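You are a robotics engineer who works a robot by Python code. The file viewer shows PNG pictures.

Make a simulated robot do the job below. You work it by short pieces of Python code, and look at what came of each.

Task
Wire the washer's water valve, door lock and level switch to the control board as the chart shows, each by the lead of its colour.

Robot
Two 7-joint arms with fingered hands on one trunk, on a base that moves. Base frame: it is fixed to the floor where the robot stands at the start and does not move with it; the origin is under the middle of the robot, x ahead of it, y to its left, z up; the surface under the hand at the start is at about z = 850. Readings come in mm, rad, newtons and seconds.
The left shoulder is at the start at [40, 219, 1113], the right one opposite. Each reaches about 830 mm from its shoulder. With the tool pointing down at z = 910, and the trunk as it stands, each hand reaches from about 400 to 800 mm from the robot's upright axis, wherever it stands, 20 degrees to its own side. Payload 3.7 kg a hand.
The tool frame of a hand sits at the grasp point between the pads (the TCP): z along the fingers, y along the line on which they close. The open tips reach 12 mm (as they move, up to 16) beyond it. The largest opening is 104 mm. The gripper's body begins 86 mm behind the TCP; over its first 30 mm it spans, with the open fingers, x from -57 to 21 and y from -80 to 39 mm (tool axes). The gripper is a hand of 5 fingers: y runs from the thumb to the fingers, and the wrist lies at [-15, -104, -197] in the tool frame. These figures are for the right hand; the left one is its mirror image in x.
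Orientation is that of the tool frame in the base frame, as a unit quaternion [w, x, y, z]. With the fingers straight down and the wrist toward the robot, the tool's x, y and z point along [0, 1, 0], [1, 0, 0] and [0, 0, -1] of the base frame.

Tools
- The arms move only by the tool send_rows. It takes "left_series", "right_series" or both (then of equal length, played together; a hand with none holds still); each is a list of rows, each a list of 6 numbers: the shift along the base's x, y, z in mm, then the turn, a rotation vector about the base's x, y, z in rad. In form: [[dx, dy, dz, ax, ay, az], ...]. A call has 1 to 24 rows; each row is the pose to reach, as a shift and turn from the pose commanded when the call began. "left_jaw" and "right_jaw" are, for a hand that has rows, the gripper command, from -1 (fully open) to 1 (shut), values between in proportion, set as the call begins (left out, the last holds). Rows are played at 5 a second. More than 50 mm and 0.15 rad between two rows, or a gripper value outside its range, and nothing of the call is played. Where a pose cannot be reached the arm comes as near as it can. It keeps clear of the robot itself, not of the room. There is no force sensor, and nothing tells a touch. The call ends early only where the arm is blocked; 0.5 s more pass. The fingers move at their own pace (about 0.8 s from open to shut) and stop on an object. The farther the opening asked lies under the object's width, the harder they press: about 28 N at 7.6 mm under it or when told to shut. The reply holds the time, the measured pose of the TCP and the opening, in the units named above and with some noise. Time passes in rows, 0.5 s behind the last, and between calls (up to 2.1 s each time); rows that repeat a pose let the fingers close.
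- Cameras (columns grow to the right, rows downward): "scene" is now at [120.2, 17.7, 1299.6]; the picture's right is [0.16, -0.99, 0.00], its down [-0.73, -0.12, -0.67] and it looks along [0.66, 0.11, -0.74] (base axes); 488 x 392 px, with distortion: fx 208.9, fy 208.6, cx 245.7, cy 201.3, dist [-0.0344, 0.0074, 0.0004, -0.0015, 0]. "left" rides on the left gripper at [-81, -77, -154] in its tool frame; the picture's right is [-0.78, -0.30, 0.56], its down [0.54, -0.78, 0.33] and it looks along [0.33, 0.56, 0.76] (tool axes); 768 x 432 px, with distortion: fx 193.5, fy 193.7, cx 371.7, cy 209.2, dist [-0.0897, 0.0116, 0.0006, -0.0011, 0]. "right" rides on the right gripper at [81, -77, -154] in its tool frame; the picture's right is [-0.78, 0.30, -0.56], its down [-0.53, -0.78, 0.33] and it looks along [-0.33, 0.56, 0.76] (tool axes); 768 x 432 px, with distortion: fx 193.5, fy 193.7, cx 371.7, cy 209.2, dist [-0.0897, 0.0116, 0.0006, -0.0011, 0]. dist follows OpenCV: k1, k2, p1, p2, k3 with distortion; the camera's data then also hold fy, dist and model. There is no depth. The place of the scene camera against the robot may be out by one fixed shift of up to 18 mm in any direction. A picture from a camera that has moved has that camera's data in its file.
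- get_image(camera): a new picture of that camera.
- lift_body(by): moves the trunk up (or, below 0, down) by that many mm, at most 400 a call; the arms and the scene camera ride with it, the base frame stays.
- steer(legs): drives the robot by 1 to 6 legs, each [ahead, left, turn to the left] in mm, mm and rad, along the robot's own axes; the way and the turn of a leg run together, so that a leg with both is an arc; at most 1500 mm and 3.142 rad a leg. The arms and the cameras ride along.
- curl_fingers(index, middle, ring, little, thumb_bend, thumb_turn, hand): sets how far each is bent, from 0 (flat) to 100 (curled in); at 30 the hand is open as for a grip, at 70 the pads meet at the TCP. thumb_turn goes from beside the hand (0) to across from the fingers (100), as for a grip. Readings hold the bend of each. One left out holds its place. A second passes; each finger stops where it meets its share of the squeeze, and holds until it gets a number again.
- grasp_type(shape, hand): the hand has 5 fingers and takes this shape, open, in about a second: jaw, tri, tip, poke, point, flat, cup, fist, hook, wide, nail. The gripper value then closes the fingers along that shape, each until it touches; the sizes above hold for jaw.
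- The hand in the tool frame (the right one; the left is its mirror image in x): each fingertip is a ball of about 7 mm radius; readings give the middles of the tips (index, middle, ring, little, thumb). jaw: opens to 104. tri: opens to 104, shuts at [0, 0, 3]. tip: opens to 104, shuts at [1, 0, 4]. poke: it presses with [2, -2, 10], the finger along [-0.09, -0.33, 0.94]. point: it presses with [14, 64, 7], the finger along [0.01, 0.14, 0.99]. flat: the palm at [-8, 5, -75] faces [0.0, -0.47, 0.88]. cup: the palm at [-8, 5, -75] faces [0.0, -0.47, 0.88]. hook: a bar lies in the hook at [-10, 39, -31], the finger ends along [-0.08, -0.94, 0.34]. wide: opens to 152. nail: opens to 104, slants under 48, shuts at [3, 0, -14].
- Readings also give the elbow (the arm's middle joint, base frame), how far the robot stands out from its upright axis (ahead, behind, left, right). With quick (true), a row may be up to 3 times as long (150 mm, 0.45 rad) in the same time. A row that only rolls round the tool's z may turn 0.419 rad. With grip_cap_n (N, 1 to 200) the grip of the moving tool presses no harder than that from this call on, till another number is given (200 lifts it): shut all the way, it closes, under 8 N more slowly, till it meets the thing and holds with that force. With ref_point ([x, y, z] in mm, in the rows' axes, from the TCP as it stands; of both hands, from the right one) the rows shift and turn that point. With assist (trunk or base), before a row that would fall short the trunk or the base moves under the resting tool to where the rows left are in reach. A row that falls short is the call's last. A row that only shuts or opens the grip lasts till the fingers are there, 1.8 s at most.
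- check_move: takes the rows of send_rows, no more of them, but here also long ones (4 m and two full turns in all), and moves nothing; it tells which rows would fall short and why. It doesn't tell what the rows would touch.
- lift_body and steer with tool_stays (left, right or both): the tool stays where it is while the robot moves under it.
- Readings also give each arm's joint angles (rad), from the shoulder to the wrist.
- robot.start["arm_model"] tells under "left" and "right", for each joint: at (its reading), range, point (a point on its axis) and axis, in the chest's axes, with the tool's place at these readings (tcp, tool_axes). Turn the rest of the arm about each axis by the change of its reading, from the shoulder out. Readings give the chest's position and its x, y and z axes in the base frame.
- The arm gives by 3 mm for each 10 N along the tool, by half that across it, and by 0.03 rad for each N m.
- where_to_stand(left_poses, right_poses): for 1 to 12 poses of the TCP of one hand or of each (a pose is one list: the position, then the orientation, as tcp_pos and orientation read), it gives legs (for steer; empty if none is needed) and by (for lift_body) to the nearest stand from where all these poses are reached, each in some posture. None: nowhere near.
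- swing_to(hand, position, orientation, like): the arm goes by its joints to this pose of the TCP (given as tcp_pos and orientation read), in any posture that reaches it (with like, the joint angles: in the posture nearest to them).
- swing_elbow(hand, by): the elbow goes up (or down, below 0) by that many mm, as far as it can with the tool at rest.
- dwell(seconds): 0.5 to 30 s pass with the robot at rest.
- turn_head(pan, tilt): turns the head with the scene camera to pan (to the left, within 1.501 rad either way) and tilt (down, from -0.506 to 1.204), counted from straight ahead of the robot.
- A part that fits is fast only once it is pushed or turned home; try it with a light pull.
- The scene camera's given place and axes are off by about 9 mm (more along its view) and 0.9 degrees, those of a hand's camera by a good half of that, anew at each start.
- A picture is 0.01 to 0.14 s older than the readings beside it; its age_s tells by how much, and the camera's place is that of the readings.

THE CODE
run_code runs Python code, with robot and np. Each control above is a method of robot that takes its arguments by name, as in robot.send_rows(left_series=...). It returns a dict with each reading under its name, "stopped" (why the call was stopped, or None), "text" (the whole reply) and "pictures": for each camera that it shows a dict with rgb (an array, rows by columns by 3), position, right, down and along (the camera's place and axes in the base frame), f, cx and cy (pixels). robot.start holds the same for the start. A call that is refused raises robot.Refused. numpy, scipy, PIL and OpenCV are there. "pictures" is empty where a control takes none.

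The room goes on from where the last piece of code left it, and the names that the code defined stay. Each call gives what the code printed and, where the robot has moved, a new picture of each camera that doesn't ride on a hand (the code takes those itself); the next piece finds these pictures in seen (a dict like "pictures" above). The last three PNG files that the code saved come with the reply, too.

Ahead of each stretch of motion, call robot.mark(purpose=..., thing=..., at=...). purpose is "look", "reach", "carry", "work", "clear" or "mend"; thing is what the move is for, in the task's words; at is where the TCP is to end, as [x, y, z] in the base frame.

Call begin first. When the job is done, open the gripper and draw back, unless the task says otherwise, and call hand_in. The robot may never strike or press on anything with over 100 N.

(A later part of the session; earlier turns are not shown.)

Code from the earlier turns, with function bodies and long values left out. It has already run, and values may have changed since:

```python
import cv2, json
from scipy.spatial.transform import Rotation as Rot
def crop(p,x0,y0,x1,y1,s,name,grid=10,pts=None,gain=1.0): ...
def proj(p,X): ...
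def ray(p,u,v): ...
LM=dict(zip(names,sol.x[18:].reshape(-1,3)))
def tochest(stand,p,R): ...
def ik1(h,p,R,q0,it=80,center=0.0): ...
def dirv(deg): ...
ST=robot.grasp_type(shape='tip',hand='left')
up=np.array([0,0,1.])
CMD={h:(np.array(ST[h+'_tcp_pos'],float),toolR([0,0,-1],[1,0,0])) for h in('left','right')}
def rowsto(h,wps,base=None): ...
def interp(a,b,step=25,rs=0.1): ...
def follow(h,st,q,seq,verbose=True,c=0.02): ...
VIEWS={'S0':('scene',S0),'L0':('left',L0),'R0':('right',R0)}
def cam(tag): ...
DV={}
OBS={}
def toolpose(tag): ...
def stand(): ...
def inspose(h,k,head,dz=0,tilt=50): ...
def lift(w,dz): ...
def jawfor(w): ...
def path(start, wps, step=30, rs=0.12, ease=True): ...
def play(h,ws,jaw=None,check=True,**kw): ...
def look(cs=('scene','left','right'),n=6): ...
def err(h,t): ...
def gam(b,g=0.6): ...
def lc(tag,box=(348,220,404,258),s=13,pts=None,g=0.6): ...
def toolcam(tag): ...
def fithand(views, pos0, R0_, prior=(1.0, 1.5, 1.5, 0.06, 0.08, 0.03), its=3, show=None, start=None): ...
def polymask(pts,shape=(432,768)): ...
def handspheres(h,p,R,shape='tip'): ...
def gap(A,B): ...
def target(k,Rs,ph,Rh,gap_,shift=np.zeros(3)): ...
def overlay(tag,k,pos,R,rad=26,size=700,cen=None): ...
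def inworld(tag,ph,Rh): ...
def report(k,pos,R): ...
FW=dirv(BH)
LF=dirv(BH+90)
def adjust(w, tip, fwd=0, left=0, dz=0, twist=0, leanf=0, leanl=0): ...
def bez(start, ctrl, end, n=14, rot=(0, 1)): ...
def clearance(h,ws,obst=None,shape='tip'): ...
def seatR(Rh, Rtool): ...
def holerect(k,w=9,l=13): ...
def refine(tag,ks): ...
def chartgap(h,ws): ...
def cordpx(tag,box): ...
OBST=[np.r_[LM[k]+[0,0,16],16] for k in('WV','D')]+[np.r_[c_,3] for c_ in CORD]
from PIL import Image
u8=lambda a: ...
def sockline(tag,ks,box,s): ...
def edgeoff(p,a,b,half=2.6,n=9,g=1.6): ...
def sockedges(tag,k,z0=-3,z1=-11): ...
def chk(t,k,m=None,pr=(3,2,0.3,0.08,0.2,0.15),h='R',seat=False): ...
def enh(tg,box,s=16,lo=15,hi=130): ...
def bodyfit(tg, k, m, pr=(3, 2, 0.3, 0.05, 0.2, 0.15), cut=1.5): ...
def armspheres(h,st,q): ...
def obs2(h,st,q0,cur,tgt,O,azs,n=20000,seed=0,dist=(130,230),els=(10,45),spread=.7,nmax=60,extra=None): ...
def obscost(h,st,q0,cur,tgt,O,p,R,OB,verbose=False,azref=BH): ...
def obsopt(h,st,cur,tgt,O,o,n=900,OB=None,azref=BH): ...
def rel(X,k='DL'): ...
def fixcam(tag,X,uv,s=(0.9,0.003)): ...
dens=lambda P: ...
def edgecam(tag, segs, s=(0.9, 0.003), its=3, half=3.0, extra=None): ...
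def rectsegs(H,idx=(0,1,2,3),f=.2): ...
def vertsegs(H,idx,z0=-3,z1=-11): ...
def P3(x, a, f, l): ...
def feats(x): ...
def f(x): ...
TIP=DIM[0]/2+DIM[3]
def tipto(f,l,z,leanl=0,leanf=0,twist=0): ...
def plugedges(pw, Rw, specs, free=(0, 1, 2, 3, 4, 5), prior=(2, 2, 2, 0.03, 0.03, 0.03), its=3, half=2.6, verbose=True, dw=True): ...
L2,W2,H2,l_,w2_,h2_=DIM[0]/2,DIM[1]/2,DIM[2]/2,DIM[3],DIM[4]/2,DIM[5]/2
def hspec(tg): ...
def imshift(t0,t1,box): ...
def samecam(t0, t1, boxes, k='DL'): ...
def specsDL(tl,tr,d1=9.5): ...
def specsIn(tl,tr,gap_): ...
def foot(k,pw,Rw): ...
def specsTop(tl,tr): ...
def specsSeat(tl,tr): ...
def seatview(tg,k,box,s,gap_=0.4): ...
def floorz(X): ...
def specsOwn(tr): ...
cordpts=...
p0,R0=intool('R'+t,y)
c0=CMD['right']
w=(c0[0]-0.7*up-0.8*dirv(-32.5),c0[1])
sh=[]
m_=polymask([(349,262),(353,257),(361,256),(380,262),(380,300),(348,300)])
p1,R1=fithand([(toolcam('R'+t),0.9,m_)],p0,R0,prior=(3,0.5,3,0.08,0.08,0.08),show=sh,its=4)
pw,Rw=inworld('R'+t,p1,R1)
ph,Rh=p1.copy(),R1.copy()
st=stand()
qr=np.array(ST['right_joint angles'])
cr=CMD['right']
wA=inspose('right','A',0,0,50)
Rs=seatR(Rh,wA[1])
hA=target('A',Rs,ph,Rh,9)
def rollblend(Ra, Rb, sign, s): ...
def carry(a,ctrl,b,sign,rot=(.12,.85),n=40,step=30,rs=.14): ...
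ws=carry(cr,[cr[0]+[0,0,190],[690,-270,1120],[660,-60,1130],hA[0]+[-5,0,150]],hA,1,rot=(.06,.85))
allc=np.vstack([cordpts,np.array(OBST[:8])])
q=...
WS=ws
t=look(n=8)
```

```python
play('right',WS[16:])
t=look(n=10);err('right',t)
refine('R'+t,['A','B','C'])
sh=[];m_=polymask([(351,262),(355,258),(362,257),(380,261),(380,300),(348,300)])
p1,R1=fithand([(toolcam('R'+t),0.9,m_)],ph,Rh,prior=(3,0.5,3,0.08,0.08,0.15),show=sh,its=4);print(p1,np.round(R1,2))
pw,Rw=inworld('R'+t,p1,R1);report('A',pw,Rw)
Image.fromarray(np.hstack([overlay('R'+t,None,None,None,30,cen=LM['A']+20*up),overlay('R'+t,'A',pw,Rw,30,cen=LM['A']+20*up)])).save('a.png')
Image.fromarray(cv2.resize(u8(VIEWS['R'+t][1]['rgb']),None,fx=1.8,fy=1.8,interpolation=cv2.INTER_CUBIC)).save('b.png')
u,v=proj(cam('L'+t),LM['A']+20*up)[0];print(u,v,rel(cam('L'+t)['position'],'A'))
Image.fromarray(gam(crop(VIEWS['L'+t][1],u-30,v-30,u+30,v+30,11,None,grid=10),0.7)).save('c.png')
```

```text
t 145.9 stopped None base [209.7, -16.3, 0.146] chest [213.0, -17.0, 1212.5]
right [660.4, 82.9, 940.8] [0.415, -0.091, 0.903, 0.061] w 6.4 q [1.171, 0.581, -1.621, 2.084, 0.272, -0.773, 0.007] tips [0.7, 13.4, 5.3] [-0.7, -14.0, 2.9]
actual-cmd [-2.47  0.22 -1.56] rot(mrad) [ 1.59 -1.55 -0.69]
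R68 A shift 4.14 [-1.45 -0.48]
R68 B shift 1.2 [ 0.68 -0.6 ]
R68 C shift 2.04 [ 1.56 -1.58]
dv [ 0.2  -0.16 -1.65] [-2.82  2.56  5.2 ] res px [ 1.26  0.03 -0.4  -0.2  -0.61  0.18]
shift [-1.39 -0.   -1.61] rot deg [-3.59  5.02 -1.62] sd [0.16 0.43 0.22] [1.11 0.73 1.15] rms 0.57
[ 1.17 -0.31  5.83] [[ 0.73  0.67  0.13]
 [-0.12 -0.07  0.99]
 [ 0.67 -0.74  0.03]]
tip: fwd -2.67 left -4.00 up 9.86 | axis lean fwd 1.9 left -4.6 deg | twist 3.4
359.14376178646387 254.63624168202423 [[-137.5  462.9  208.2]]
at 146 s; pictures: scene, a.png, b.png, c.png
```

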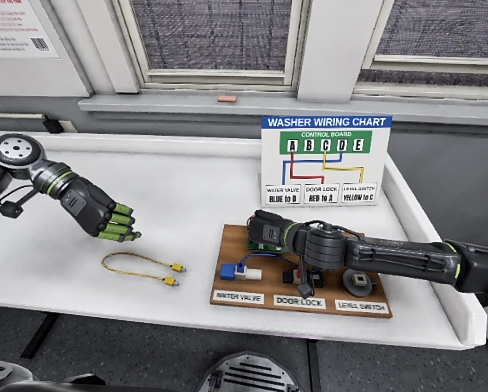

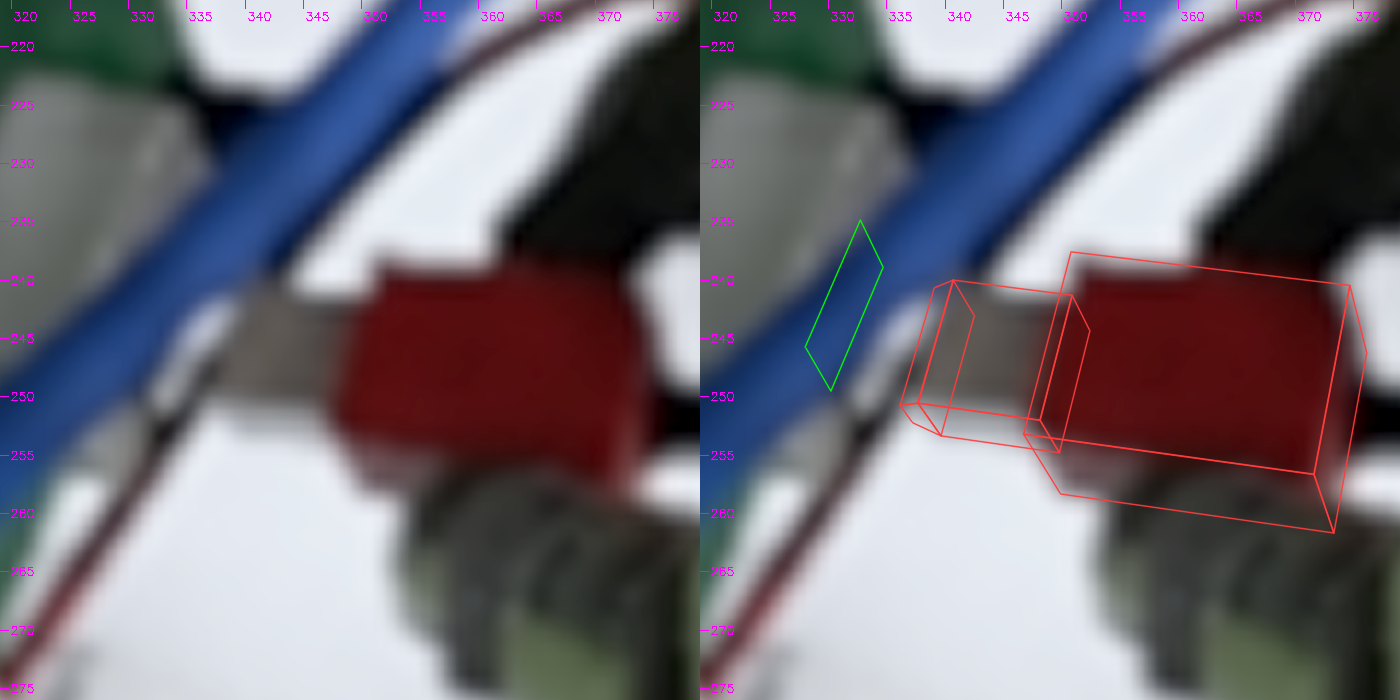

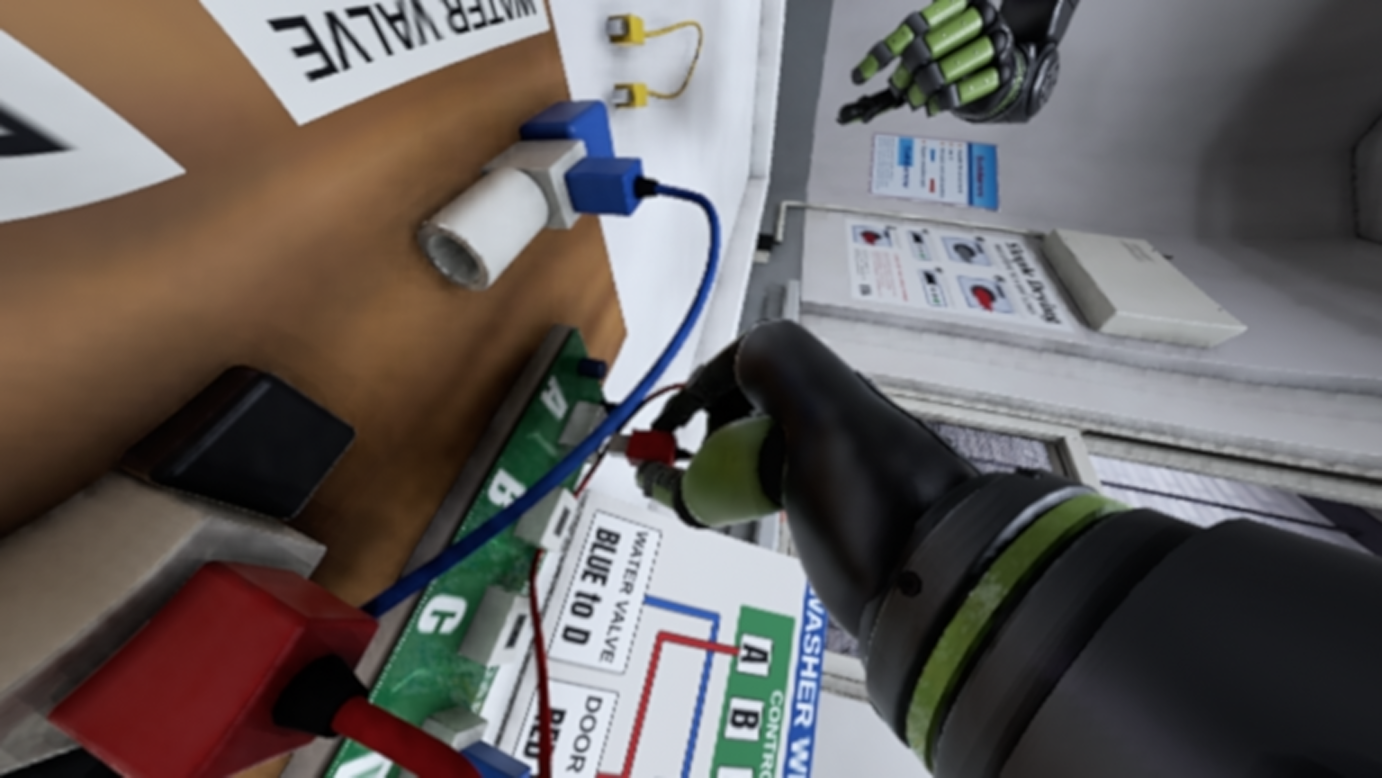

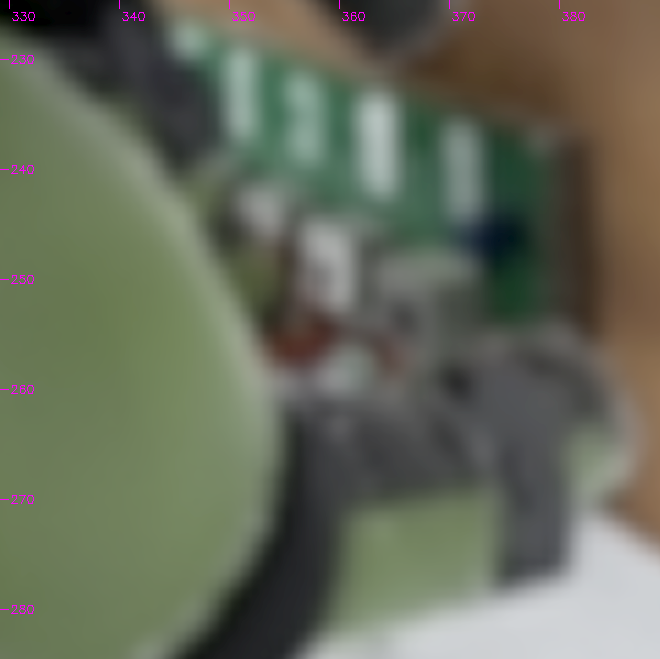

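```python
DV.pop('R68');OBS.pop('R68')
HA,HB,HC=[holerect(k,24,28) for k in 'ABC']
Image.fromarray(sockline('R68',['A','B','C'],(260,205,350,375),7)).save('b.png')
refine('R68',['B','C'])
Image.fromarray(np.hstack([sockline('R68',['A','B','C'],(260,205,350,375),6),lc('R68',(260,205,350,375),6)])).save('a.png')
pw,Rw=inworld('R68',p1,R1);report('A',pw,Rw)
cR=cam('R68');cL=cam('L68');print(np.round(proj(cL,[LM['A'],LM['B'],pw]),1))
for u,v in [(365,219),(355,225),(346,235),(336,249),(328,262),(320,274)]:
    d=ray(cR,u,v);print((u,v),[rel(cR['position']+d*((f_-(cR['position']-LM['A'])@FW)/(d@FW)),'A')[0].tolist()+np.round(proj(cL,cR['position']+d*((f_-(cR['position']-LM['A'])@FW)/(d@FW)))[0]).tolist() for f_ in (0,20,40)])
```

```text
R68 B shift 1.2 [ 0.68 -0.6 ]
R68 C shift 2.04 [ 1.56 -1.58]
dv [-0.3   0.1  -1.02] [-1.54 -0.94  0.85] res px [ 0.26 -0.24 -0.28  0.25]
tip: fwd -2.21 left -4.05 up 8.76 | axis lean fwd 1.8 left -4.9 deg | twist 3.5
[[366.1 253.6]
 [358.9 249.6]
 [353.9 254.1]]
(365, 219) [[-0.0, 35.8, 25.4, 363.0, 258.0], [20.0, 48.3, 19.4, 367.0, 267.0], [40.0, 60.7, 13.4, 372.0, 277.0]]
(355, 225) [[-0.0, 25.7, 16.8, 364.0, 257.0], [20.0, 37.0, 9.9, 369.0, 265.0], [40.0, 48.4, 3.0, 374.0, 274.0]]
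(346, 235) [[-0.0, 11.5, 11.3, 364.0, 255.0], [20.0, 21.2, 3.8, 368.0, 263.0], [40.0, 30.9, -3.7, 373.0, 272.0]]
(336, 249) [[-0.0, -6.5, 6.8, 363.0, 253.0], [20.0, 1.2, -1.2, 367.0, 261.0], [40.0, 9.0, -9.2, 371.0, 269.0]]
(328, 262) [[-0.0, -21.7, 4.2, 361.0, 252.0], [20.0, -15.6, -4.1, 365.0, 259.0], [40.0, -9.6, -12.4, 369.0, 266.0]]
(320, 274) [[-0.0, -34.9, 1.3, 360.0, 251.0], [20.0, -30.4, -7.3, 364.0, 258.0], [40.0, -25.8, -15.9, 368.0, 265.0]]
at 146 s; pictures: b.png, a.png
```

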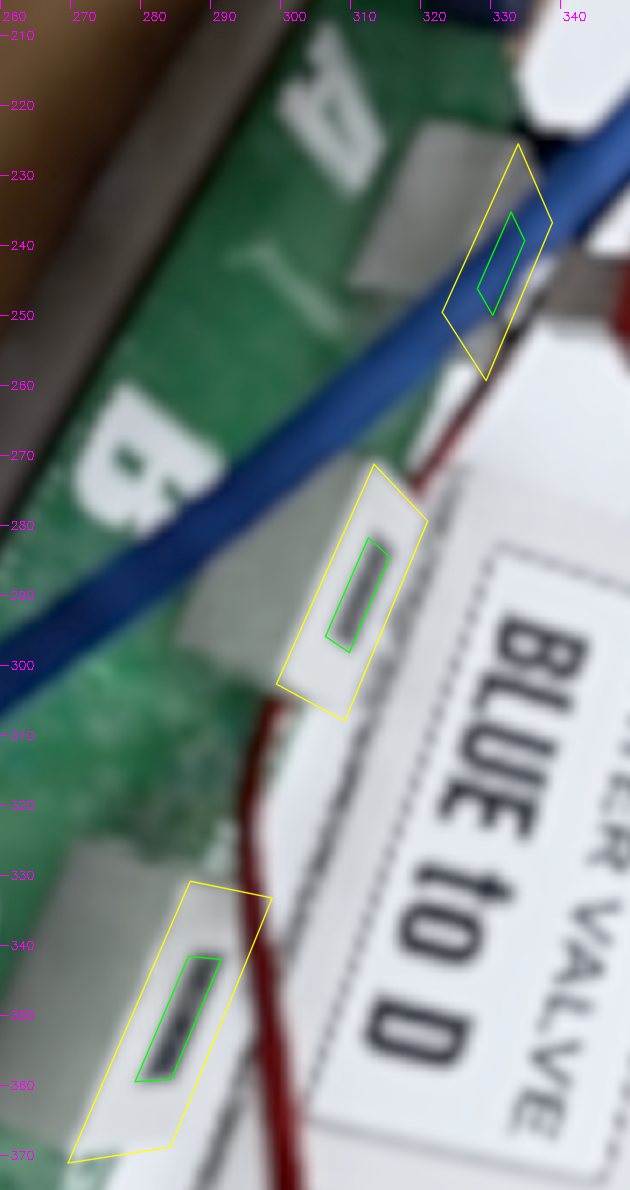

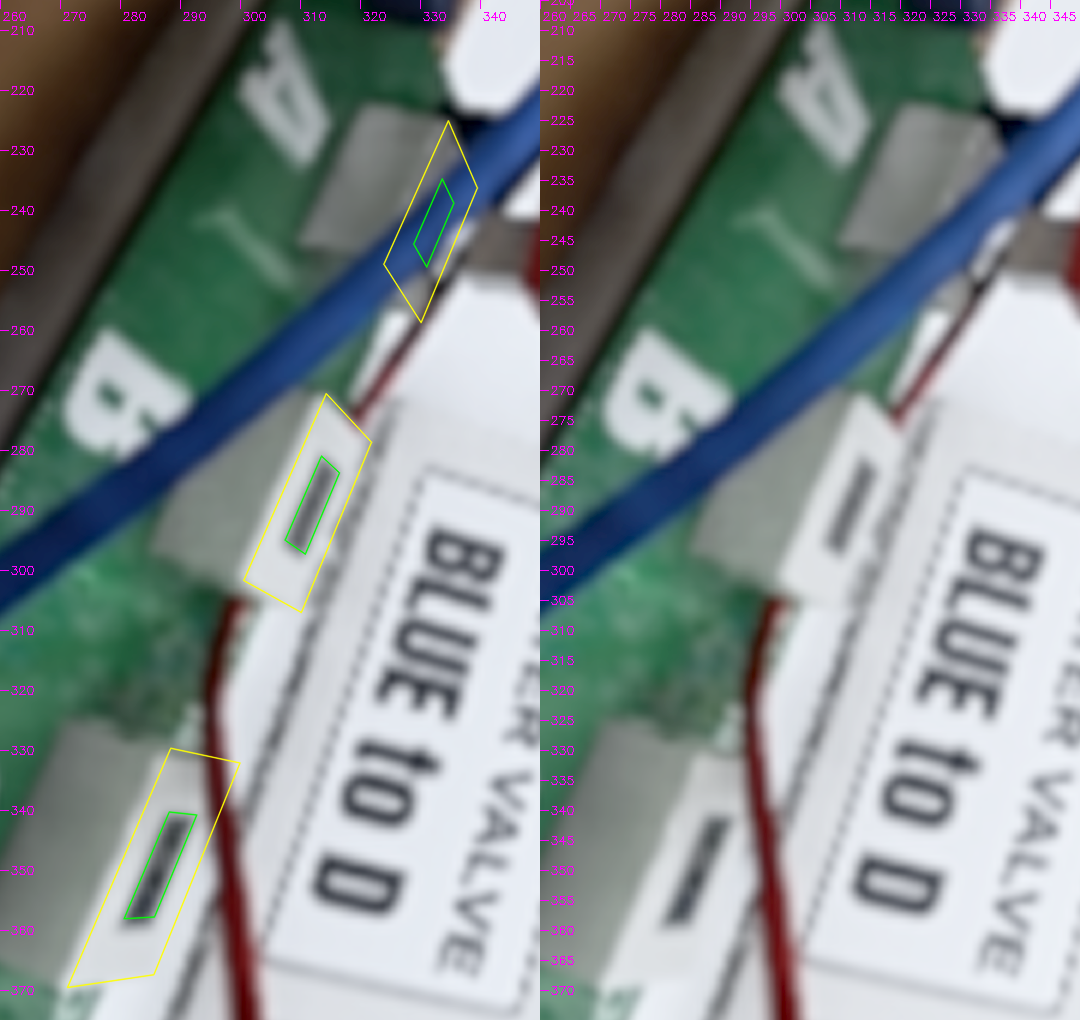

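```python
DV.pop('R68');OBS.pop('R68')
edgecam('R68',rectsegs(holerect('B',7.6,12))+rectsegs(holerect('C',7.6,12))+vertsegs(HA,(3,)))
pw,Rw=inworld('R68',p1,R1);report('A',pw,Rw);ph,Rh=p1.copy(),R1.copy()
c0=CMD['right'];tip=pw+Rw[:,0]*TIP;e=tip-LM['A']
w=adjust(c0,tip,fwd=-e@FW,left=-e@LF,dz=2.7-e[2],twist=-2.5,leanl=4,leanf=-1.5)
ws=[(c0[0]+(w[0]-c0[0])*[.7,.7,.35],interp(c0,w,step=1e3,rs=.05)[0][1]),w]
robot.mark(purpose='carry',thing='second red plug to socket A',at=[float(v) for v in w[0]])
play('right',ws)
t=look(('right','left'),n=12);err('right',t)
edgecam('R'+t,rectsegs(holerect('B',7.6,12))+rectsegs(holerect('C',7.6,12))+vertsegs(HA,(3,2)))
pw,Rw=inworld('R'+t,ph,Rh);report('A',pw,Rw)
Image.fromarray(np.hstack([overlay('R'+t,None,None,None,28,cen=LM['A']+12*up),overlay('R'+t,'A',pw,Rw,28,cen=LM['A']+12*up)])).save('a.png')
Image.fromarray(np.hstack([sockline('R'+t,['A','B','C'],(275,205,385,380),5.5),lc('R'+t,(275,205,385,380),5.5)])).save('b.png')
Image.fromarray(np.hstack([gam(crop(VIEWS[tg][1],345,238,380,268,18,None,grid=5),0.7) for tg in('L68','L'+t)])).save('c.png')
```

```text
R68 dv [-0.51  0.46  0.23] [-0.1 -0.9  0.5] res px [0.3 1.  0.4 1.2 0.4 1.2 0.6 1.3 0.2] str [0.43 0.39 0.44 0.39 0.49 0.4  0.43 0.34 0.09]
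tip: fwd -1.15 left -3.44 up 8.30 | axis lean fwd 1.8 left -4.9 deg | twist 3.6
t 146.6 stopped None base [209.7, -16.3, 0.146] chest [213.0, -17.0, 1212.5]
right [661.9, 85.0, 935.7] [0.399, -0.059, 0.911, 0.082] w 6.4 q [1.112, 0.583, -1.58, 2.063, 0.232, -0.749, 0.065] tips [0.7, 13.4, 5.3] [-0.7, -14.0, 2.9]
actual-cmd [-0.28  1.95 -1.95] rot(mrad) [ 0.26 -1.52  0.21]
R69 dv [-0.68  0.37 -0.65] [-0.5 -1.7  0.8] res px [ 0.2  1.1  0.3  1.2  0.4  1.1  0.5  1.4  0.5 -0.1] str [0.41 0.37 0.41 0.36 0.46 0.44 0.44 0.26 0.11 0.04]
tip: fwd 1.73 left 0.42 up 2.05 | axis lean fwd 0.1 left -1.0 deg | twist 1.1
at 147 s; pictures: scene, a.png, b.png, c.png
```

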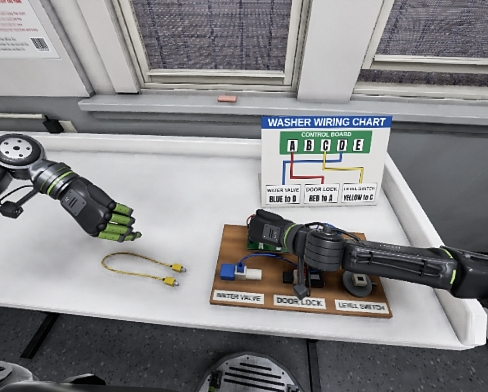

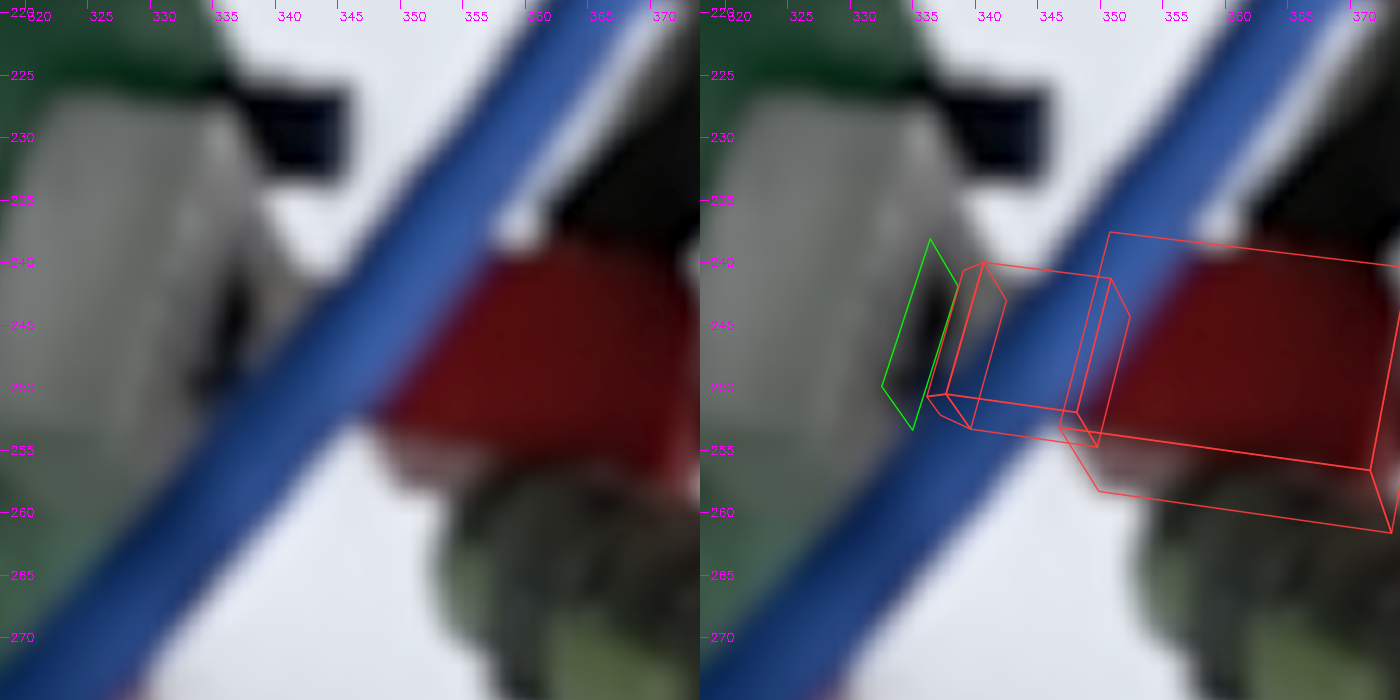

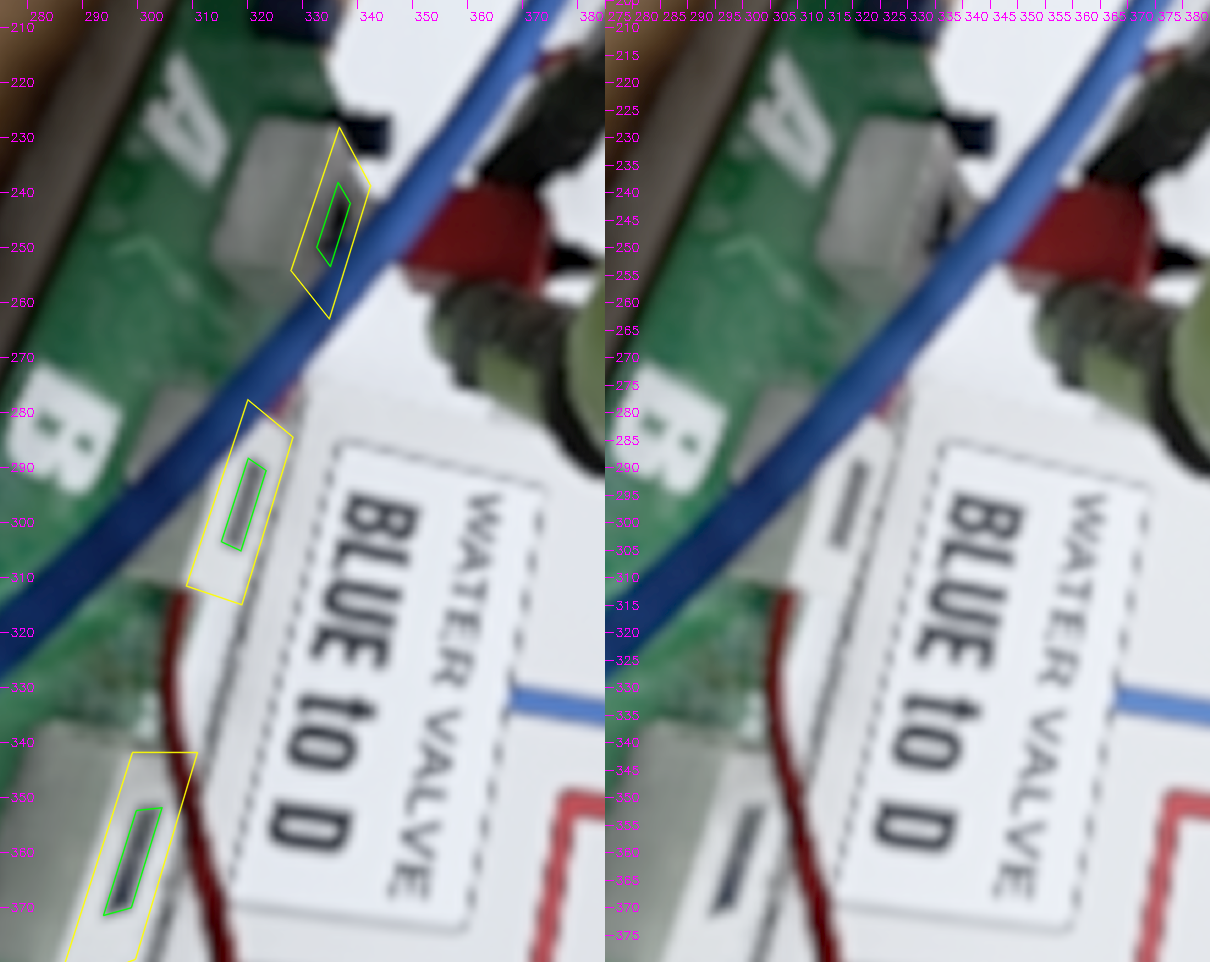

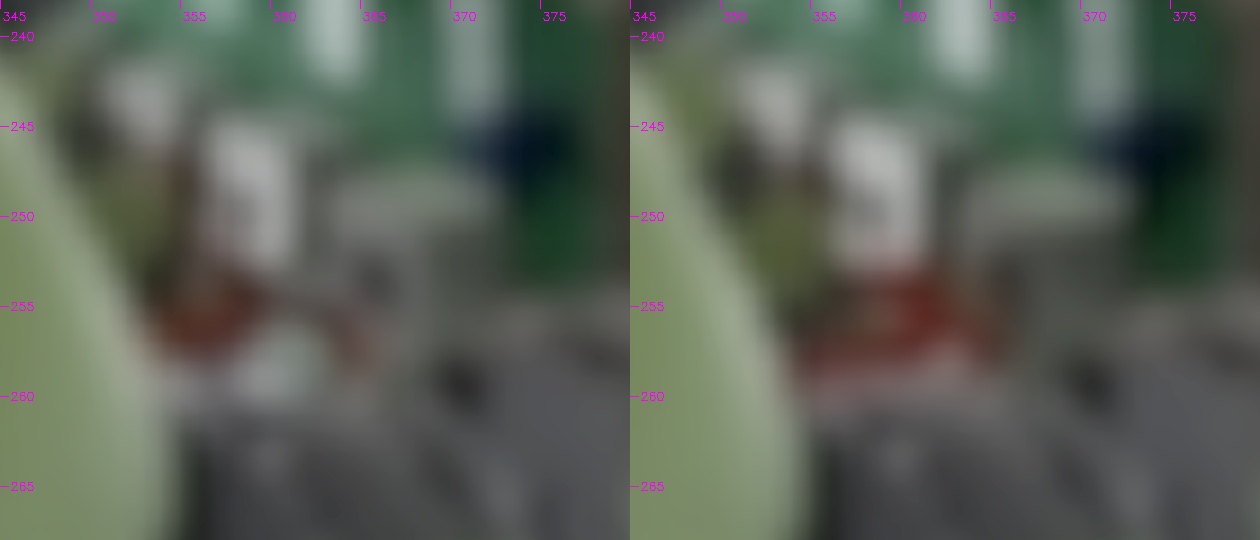

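```python
def bluemask(tg):
    rgb=VIEWS[tg][1]['rgb'];b=(rgb[...,2]>rgb[...,0]+22)&(rgb[...,2]>rgb[...,1]+12);return cv2.dilate(b.astype(np.uint8),np.ones((3,3),np.uint8))>0
sh=[];pa,Ra=fithand([(toolcam('R68'),0.9,m_|bluemask('R69'))],ph,Rh,prior=(3,0.3,3,0.03,0.05,0.05),show=sh,its=3)
pb,Rb=fithand([(toolcam('R69'),0.9,m_|bluemask('R69'))],ph,Rh,prior=(3,0.3,3,0.03,0.05,0.05),show=sh,its=3)
report('A',*inworld('R69',pa,Ra));report('A',*inworld('R69',pb,Rb))
Image.fromarray(np.hstack(sh)).save('a.png')
for tg in('R68','R69'):print(tg);o=sockedges(tg,'A')
print(ST['right_tcp_pos'],toolpose('R69')[0])
```

```text
shift [-0.11  0.03 -0.06] rot deg [ 0.19 -0.99  1.98] sd [0.17 0.29 0.17] [1.12 0.89 1.54] rms 0.54
shift [-0.3  -0.02 -0.34] rot deg [-0.91 -0.73  2.04] sd [0.18 0.29 0.18] [1.17 0.87 1.59] rms 0.57
tip: fwd 0.82 left 0.78 up 2.18 | axis lean fwd -1.9 left -0.1 deg | twist 0.9
tip: fwd 0.84 left 0.38 up 2.37 | axis lean fwd -1.9 left -0.4 deg | twist 2.0
R68
 vert 0 off -0.37 [ 0.22 -0.98] str 0.018
 vert 1 off 0.70 [ 0.25 -0.97] str 0.223
 vert 2 off 0.87 [ 0.24 -0.97] str 0.061
 vert 3 off -0.20 [ 0.21 -0.98] str 0.088
 top 0 off -0.33 [-0.92 -0.39] str 0.165
 top 1 off -1.87 [ 0.84 -0.54] str 0.117
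 top 2 off 0.42 [0.91 0.41] str 0.052
 top 3 off 0.21 [-0.92  0.39] str 0.057
R69
 vert 0 off 1.35 [ 0.14 -0.99] str 0.077
 vert 1 off -0.61 [ 0.18 -0.98] str 0.014
 vert 2 off 0.09 [ 0.17 -0.99] str 0.044
 vert 3 off -0.47 [ 0.13 -0.99] str 0.107
 top 0 off 1.51 [-0.96 -0.3 ] str 0.049
 top 1 off 0.83 [ 0.78 -0.62] str 0.011
 top 2 off 1.00 [0.95 0.32] str 0.048
 top 3 off -0.54 [-0.88  0.47] str 0.125
[661.9, 85.0, 935.7] [662.72  85.5  933.76]
at 147 s; pictures: a.png
```

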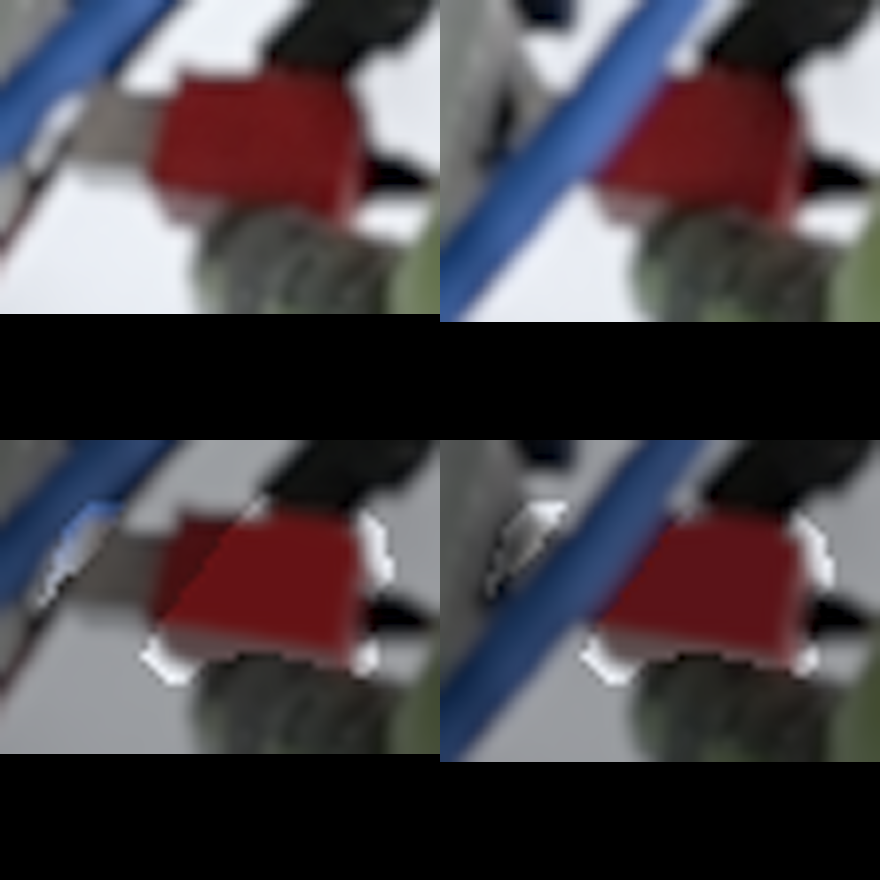

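```python
c0=CMD['right'];pw,Rw=inworld('R69',ph,Rh);tip=pw+Rw[:,0]*TIP
ws=[adjust(c0,tip,fwd=-1.1,left=-.1,dz=z,twist=-.8,leanl=l_) for z,l_ in ((-1,0),(-3,0),(-5,.5),(-7,1))]
robot.mark(purpose='work',thing='second red plug, socket A',at=[float(v) for v in ws[-1][0]])
play('right',ws)
t=look(('right','left'),n=12);err('right',t)
edgecam('R'+t,rectsegs(holerect('B',8.2,14))+rectsegs(holerect('C',8.2,14))+vertsegs(HA,(3,2)))
sh=[];pb,Rb=fithand([(toolcam('R'+t),0.9,m_|bluemask('R'+t)|polymask([(325,232),(343,232),(341,258),(325,258)]))],ph,Rh,prior=(3,0.3,3,0.03,0.08,0.05),show=sh,its=3)
pw,Rw=inworld('R'+t,pb,Rb);foot('A',pw,Rw)
Image.fromarray(np.hstack([overlay('R'+t,None,None,None,28,cen=LM['A']+12*up),overlay('R'+t,'A',pw,Rw,28,cen=LM['A']+12*up)])).save('a.png')
```

```text
t 147.8 stopped None base [209.7, -16.3, 0.146] chest [212.7, -17.1, 1212.5]
right [661.8, 84.1, 930.3] [0.398, -0.05, 0.912, 0.084] w 6.7 q [1.086, 0.585, -1.571, 2.061, 0.204, -0.75, 0.08] tips [0.7, 13.4, 5.3] [-1.9, -13.7, 3.1]
actual-cmd [-1.22 -0.19  0.  ] rot(mrad) [-8.39  2.37  0.52]
R70 dv [-0.37 -1.09 -0.46] [ 1.7 -2.  -1.5] res px [-0.9 -0.  -1.9 -0.3  0.3 -0.2  0.9  0.2 -0.4  0.6] str [0.45 0.31 0.45 0.01 0.51 0.41 0.46 0.27 0.07 0.01]
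shift [-0.13  0.15  0.54] rot deg [-1.17 -0.61 -0.55] sd [0.11 0.29 0.2 ] [1.49 0.72 1.3 ] rms 0.73
tip: fwd -1.64 left 0.68 up -2.79 | axis lean fwd 0.4 left 0.0 deg | twist 1.6
foot fwd -1.7 left 0.7 gap 10.3
at 148 s; pictures: scene, a.png
```

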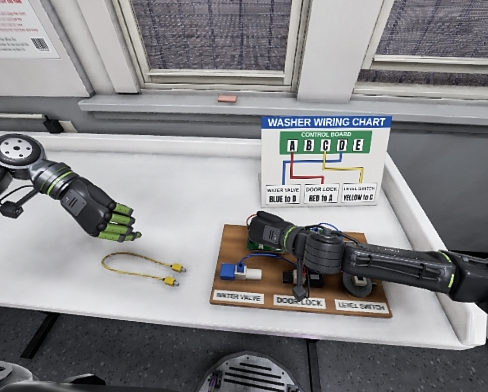

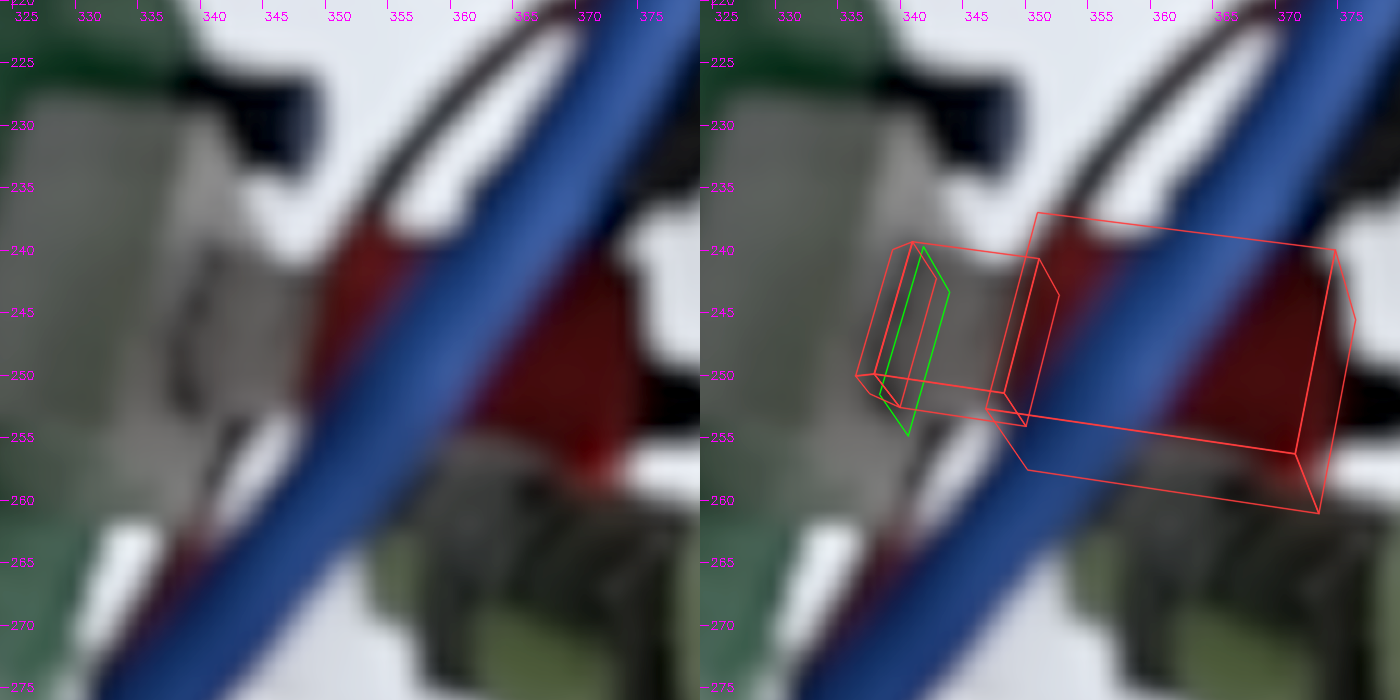

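```python
c0=CMD['right'];tip=pw+Rw[:,0]*TIP
ws=[adjust(c0,tip,fwd=.35*i,dz=-2*i,leanl=.5*i) for i in (1,2,3)]
play('right',ws)
t=look(('right','left'),n=12);err('right',t)
edgecam('R'+t,rectsegs(holerect('C',8.2,14))+vertsegs(HA,(3,2))+vertsegs(HB,(3,2)))
sh=[];pb,Rb=fithand([(toolcam('R'+t),0.9,m_|bluemask('R'+t)|polymask([(325,232),(347,232),(345,258),(325,258)]))],ph-2*Rh[:,0],Rh,prior=(3,0.3,3,0.03,0.08,0.05),show=sh,its=3)
pw,Rw=inworld('R'+t,pb,Rb);foot('A',pw,Rw)
Image.fromarray(np.hstack([overlay('R'+t,None,None,None,28,cen=LM['A']+12*up),overlay('R'+t,'A',pw,Rw,28,cen=LM['A']+12*up)])).save('a.png')
Image.fromarray(cv2.resize(u8(VIEWS['R'+t][1]['rgb']),None,fx=1.8,fy=1.8,interpolation=cv2.INTER_CUBIC)).save('b.png')
```

```text
t 148.9 stopped None base [209.7, -16.3, 0.146] chest [211.7, -17.3, 1211.0]
right [662.2, 82.8, 925.1] [0.398, -0.044, 0.911, 0.1] w 7.3 q [1.049, 0.6, -1.557, 2.051, 0.162, -0.702, 0.096] tips [0.7, 13.4, 5.3] [-3.0, -12.3, 3.7]
actual-cmd [-1.46  1.01  1.9 ] rot(mrad) [ 1.22 -3.14  1.74]
R71 dv [-0.44 -0.09  0.17] [-0.8 -0.5  1.1] res px [ 0.3 -0.  -0.   0.4 -0.1 -0.5  0.3  0.7] str [0.41 0.31 0.39 0.28 0.05 0.02 0.04 0.06]
shift [ 0.28 -0.    1.02] rot deg [0.38 2.87 2.49] sd [0.18 0.3  0.2 ] [1.23 1.37 1.94] rms 0.52
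tip: fwd -0.25 left 0.23 up -5.15 | axis lean fwd -2.2 left -1.3 deg | twist -0.0
foot fwd 0.3 left 0.5 gap 7.9
at 149 s; pictures: scene, a.png, b.png
```

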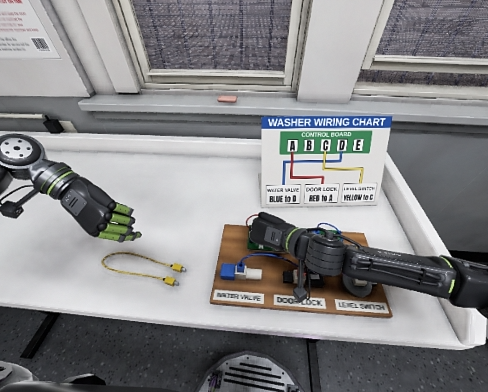

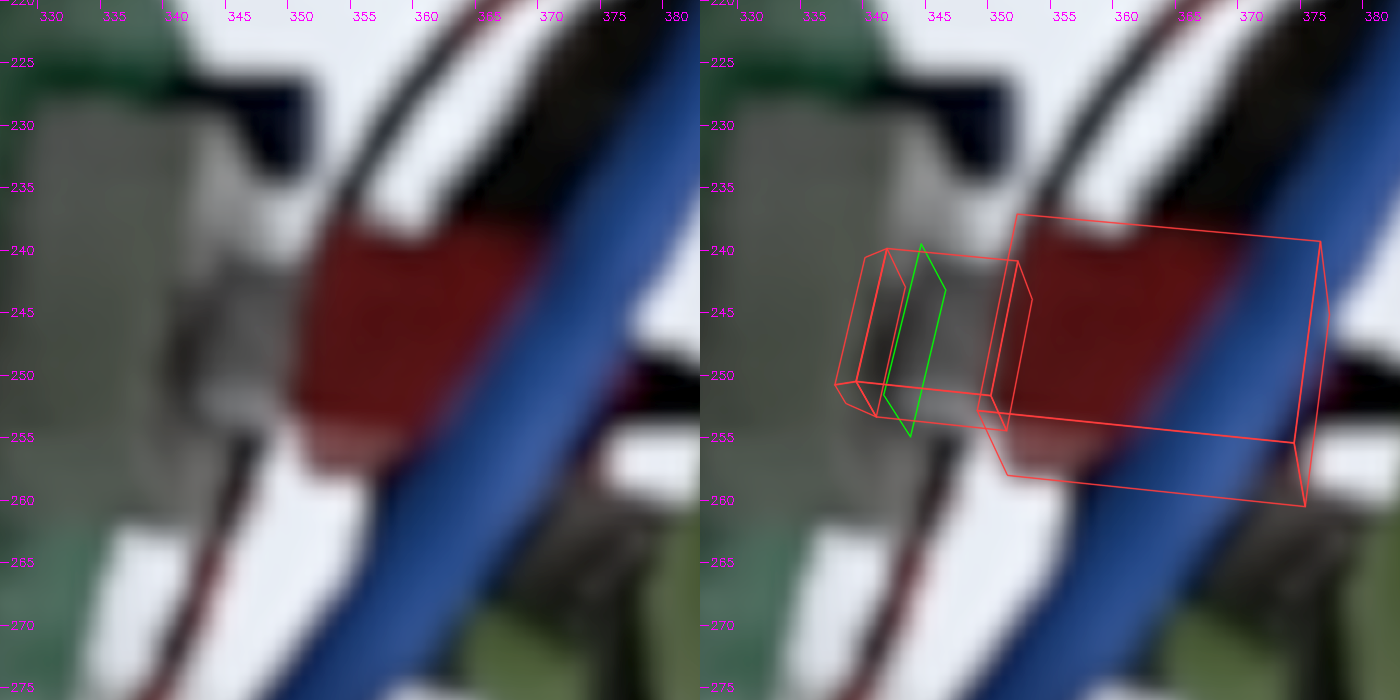

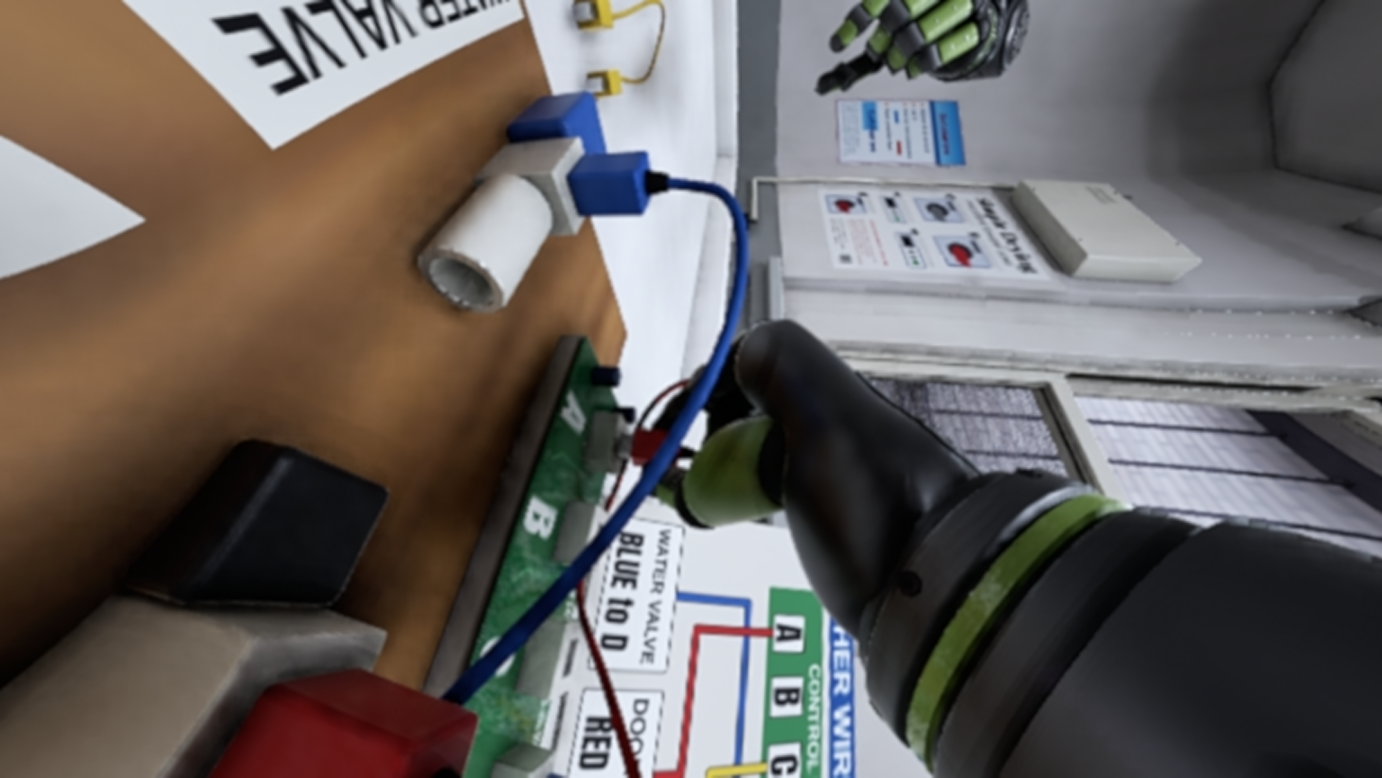

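```python
c0=CMD['right'];tip=pw+Rw[:,0]*TIP
play('right',[adjust(c0,tip,fwd=0,left=-.15*i,dz=-1.6*i,leanl=.5*i) for i in (1,2)])
t=look(('right',),n=12);err('right',t)
edgecam('R'+t,rectsegs(holerect('C',8.2,14))+vertsegs(HA,(3,2))+vertsegs(HB,(3,2)))
sh=[];pb,Rb=fithand([(toolcam('R'+t),0.9,m_|bluemask('R'+t)|polymask([(325,232),(348,232),(346,258),(325,258)]))],pb-Rh[:,0],Rb,prior=(3,0.3,3,0.03,0.08,0.05),show=sh,its=3)
pw,Rw=inworld('R'+t,pb,Rb);foot('A',pw,Rw)
Image.fromarray(np.hstack([overlay('R'+t,None,None,None,28,cen=LM['A']+12*up),overlay('R'+t,'A',pw,Rw,28,cen=LM['A']+12*up)])).save('a.png')
st=stand();qr=np.array(ST['right_joint angles'])
for tl in (16,22):
    w=inspose('right','A',0,8,tl);o=follow('right',st,qr,[CMD['right'],w,lift(w,-12)],False)
    print(tl,[round(a[0],2) for a in o],np.round(o[-1][2],2),robot.check_move(right_series=rowsto('right',[w,lift(w,-12)]))['text'][:22])
```

```text
t 149.7 stopped None base [209.7, -16.3, 0.146] chest [209.9, -17.8, 1210.8]
right [661.7, 83.0, 923.3] [0.397, -0.043, 0.911, 0.106] w 7.8 q [1.033, 0.604, -1.55, 2.044, 0.145, -0.684, 0.101] tips [0.6, 13.8, 4.7] [-4.8, -11.7, 2.4]
actual-cmd [-2.12  1.72  3.72] rot(mrad) [-2.98 -8.26  4.67]
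R72 dv [-0.5   0.21  0.31] [-1.1 -0.6  0.9] res px [ 0.2 -0.1 -0.   0.2  0.2 -1.3  0.8  0.4] str [0.38 0.27 0.35 0.19 0.05 0.01 0.02 0.07]
shift [ 0.3  -0.01 -0.18] rot deg [-0.88 -0.29  0.89] sd [0.24 0.3  0.23] [1.31 1.48 2.25] rms 0.51
tip: fwd -0.72 left 0.33 up -5.91 | axis lean fwd -2.9 left -0.4 deg | twist 1.0
foot fwd -0.1 left 0.4 gap 7.2
16 [np.float64(0.51), np.float64(0.81)] [ 1.27  0.46 -1.51  1.7   1.34 -0.84 -0.52] every row is in reach

22 [np.float64(0.51), np.float64(0.73)] [ 1.27  0.48 -1.55  1.78  1.17 -0.79 -0.42] every row is in reach
at 150 s; pictures: scene, a.png
```

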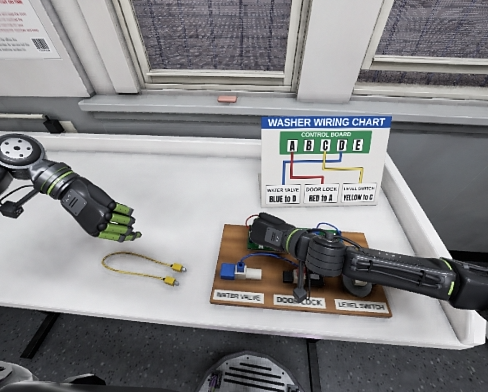

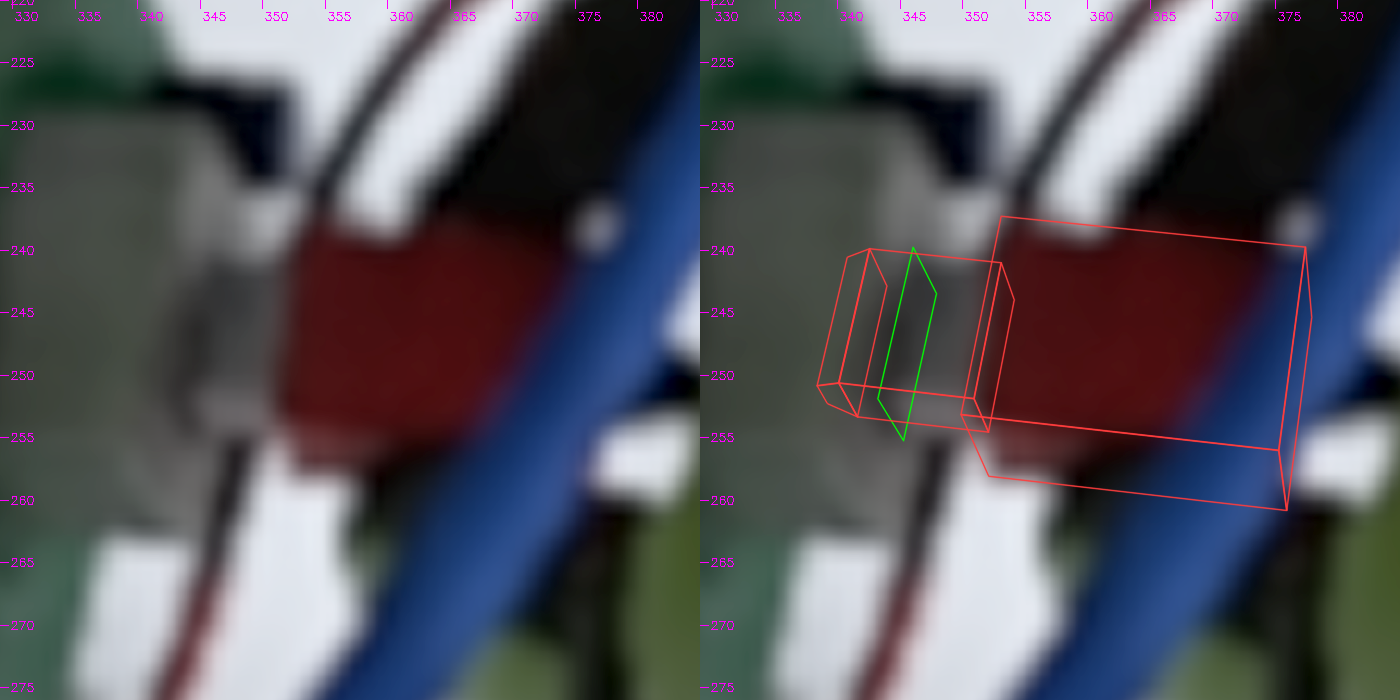

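```python
c0=CMD['right'];w=inspose('right','A',0,9,18);w=(w[0]-np.array([-1,0.7,-0.3]),w[1])
robot.mark(purpose='reach',thing='red plug in socket A',at=[float(v) for v in w[0]])
a=lift(c0,4.5)
play('right',[lift(c0,3),a,a]+path(a,[w],step=10,rs=.11),jaw=jawfor(31))
t=look(('left','right'),n=10);err('right',t)
edgecam('R'+t,rectsegs(holerect('B',8.6,13.4))+rectsegs(holerect('C',8.6,13.4)))
tp,tR=toolpose('R'+t);print('tips',rel(tp+np.array(ST['right_fingertips'])[[0,4]]@tR.T,'A'))
pw=LM['A']+(7.2+L2)*up
Image.fromarray(np.hstack([overlay('R'+t,None,None,None,36,cen=LM['A']+12*up),overlay('R'+t,'A',pw,Rs,36,cen=LM['A']+12*up)])).save('a.png')
Image.fromarray(cv2.resize(u8(VIEWS['R'+t][1]['rgb']),None,fx=1.8,fy=1.8,interpolation=cv2.INTER_CUBIC)).save('b.png')
Image.fromarray(np.hstack([gam(crop(VIEWS[tg][1],340,235,380,270,16,None,grid=5),0.7) for tg in('L71','L'+t)])).save('c.png')
```

```text
t 152.2 stopped None base [209.7, -16.3, 0.146] chest [212.6, -17.6, 1212.7]
right [666.0, 85.1, 930.7] [0.156, -0.11, 0.981, 0.017] w 30.4 q [1.527, 0.461, -1.805, 1.758, 1.417, -0.621, -0.398] tips [0.3, 22.8, 3.4] [0.0, -22.9, 2.9]
actual-cmd [-0.7  -1.37  1.04] rot(mrad) [ 1.18 -1.31  1.58]
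R73 dv [ 0.26 -0.16  1.45] [2.2 1.1 0.3] res px [0.5 0.3 0.6 0.4 0.9 0.9 0.9 0.8] str [0.3  0.31 0.32 0.3  0.23 0.13 0.22 0.13]
tips [[  1.3  23.4  24.7]
 [  1.6 -22.4  25.2]]
at 152 s; pictures: scene, a.png, b.png, c.png
```

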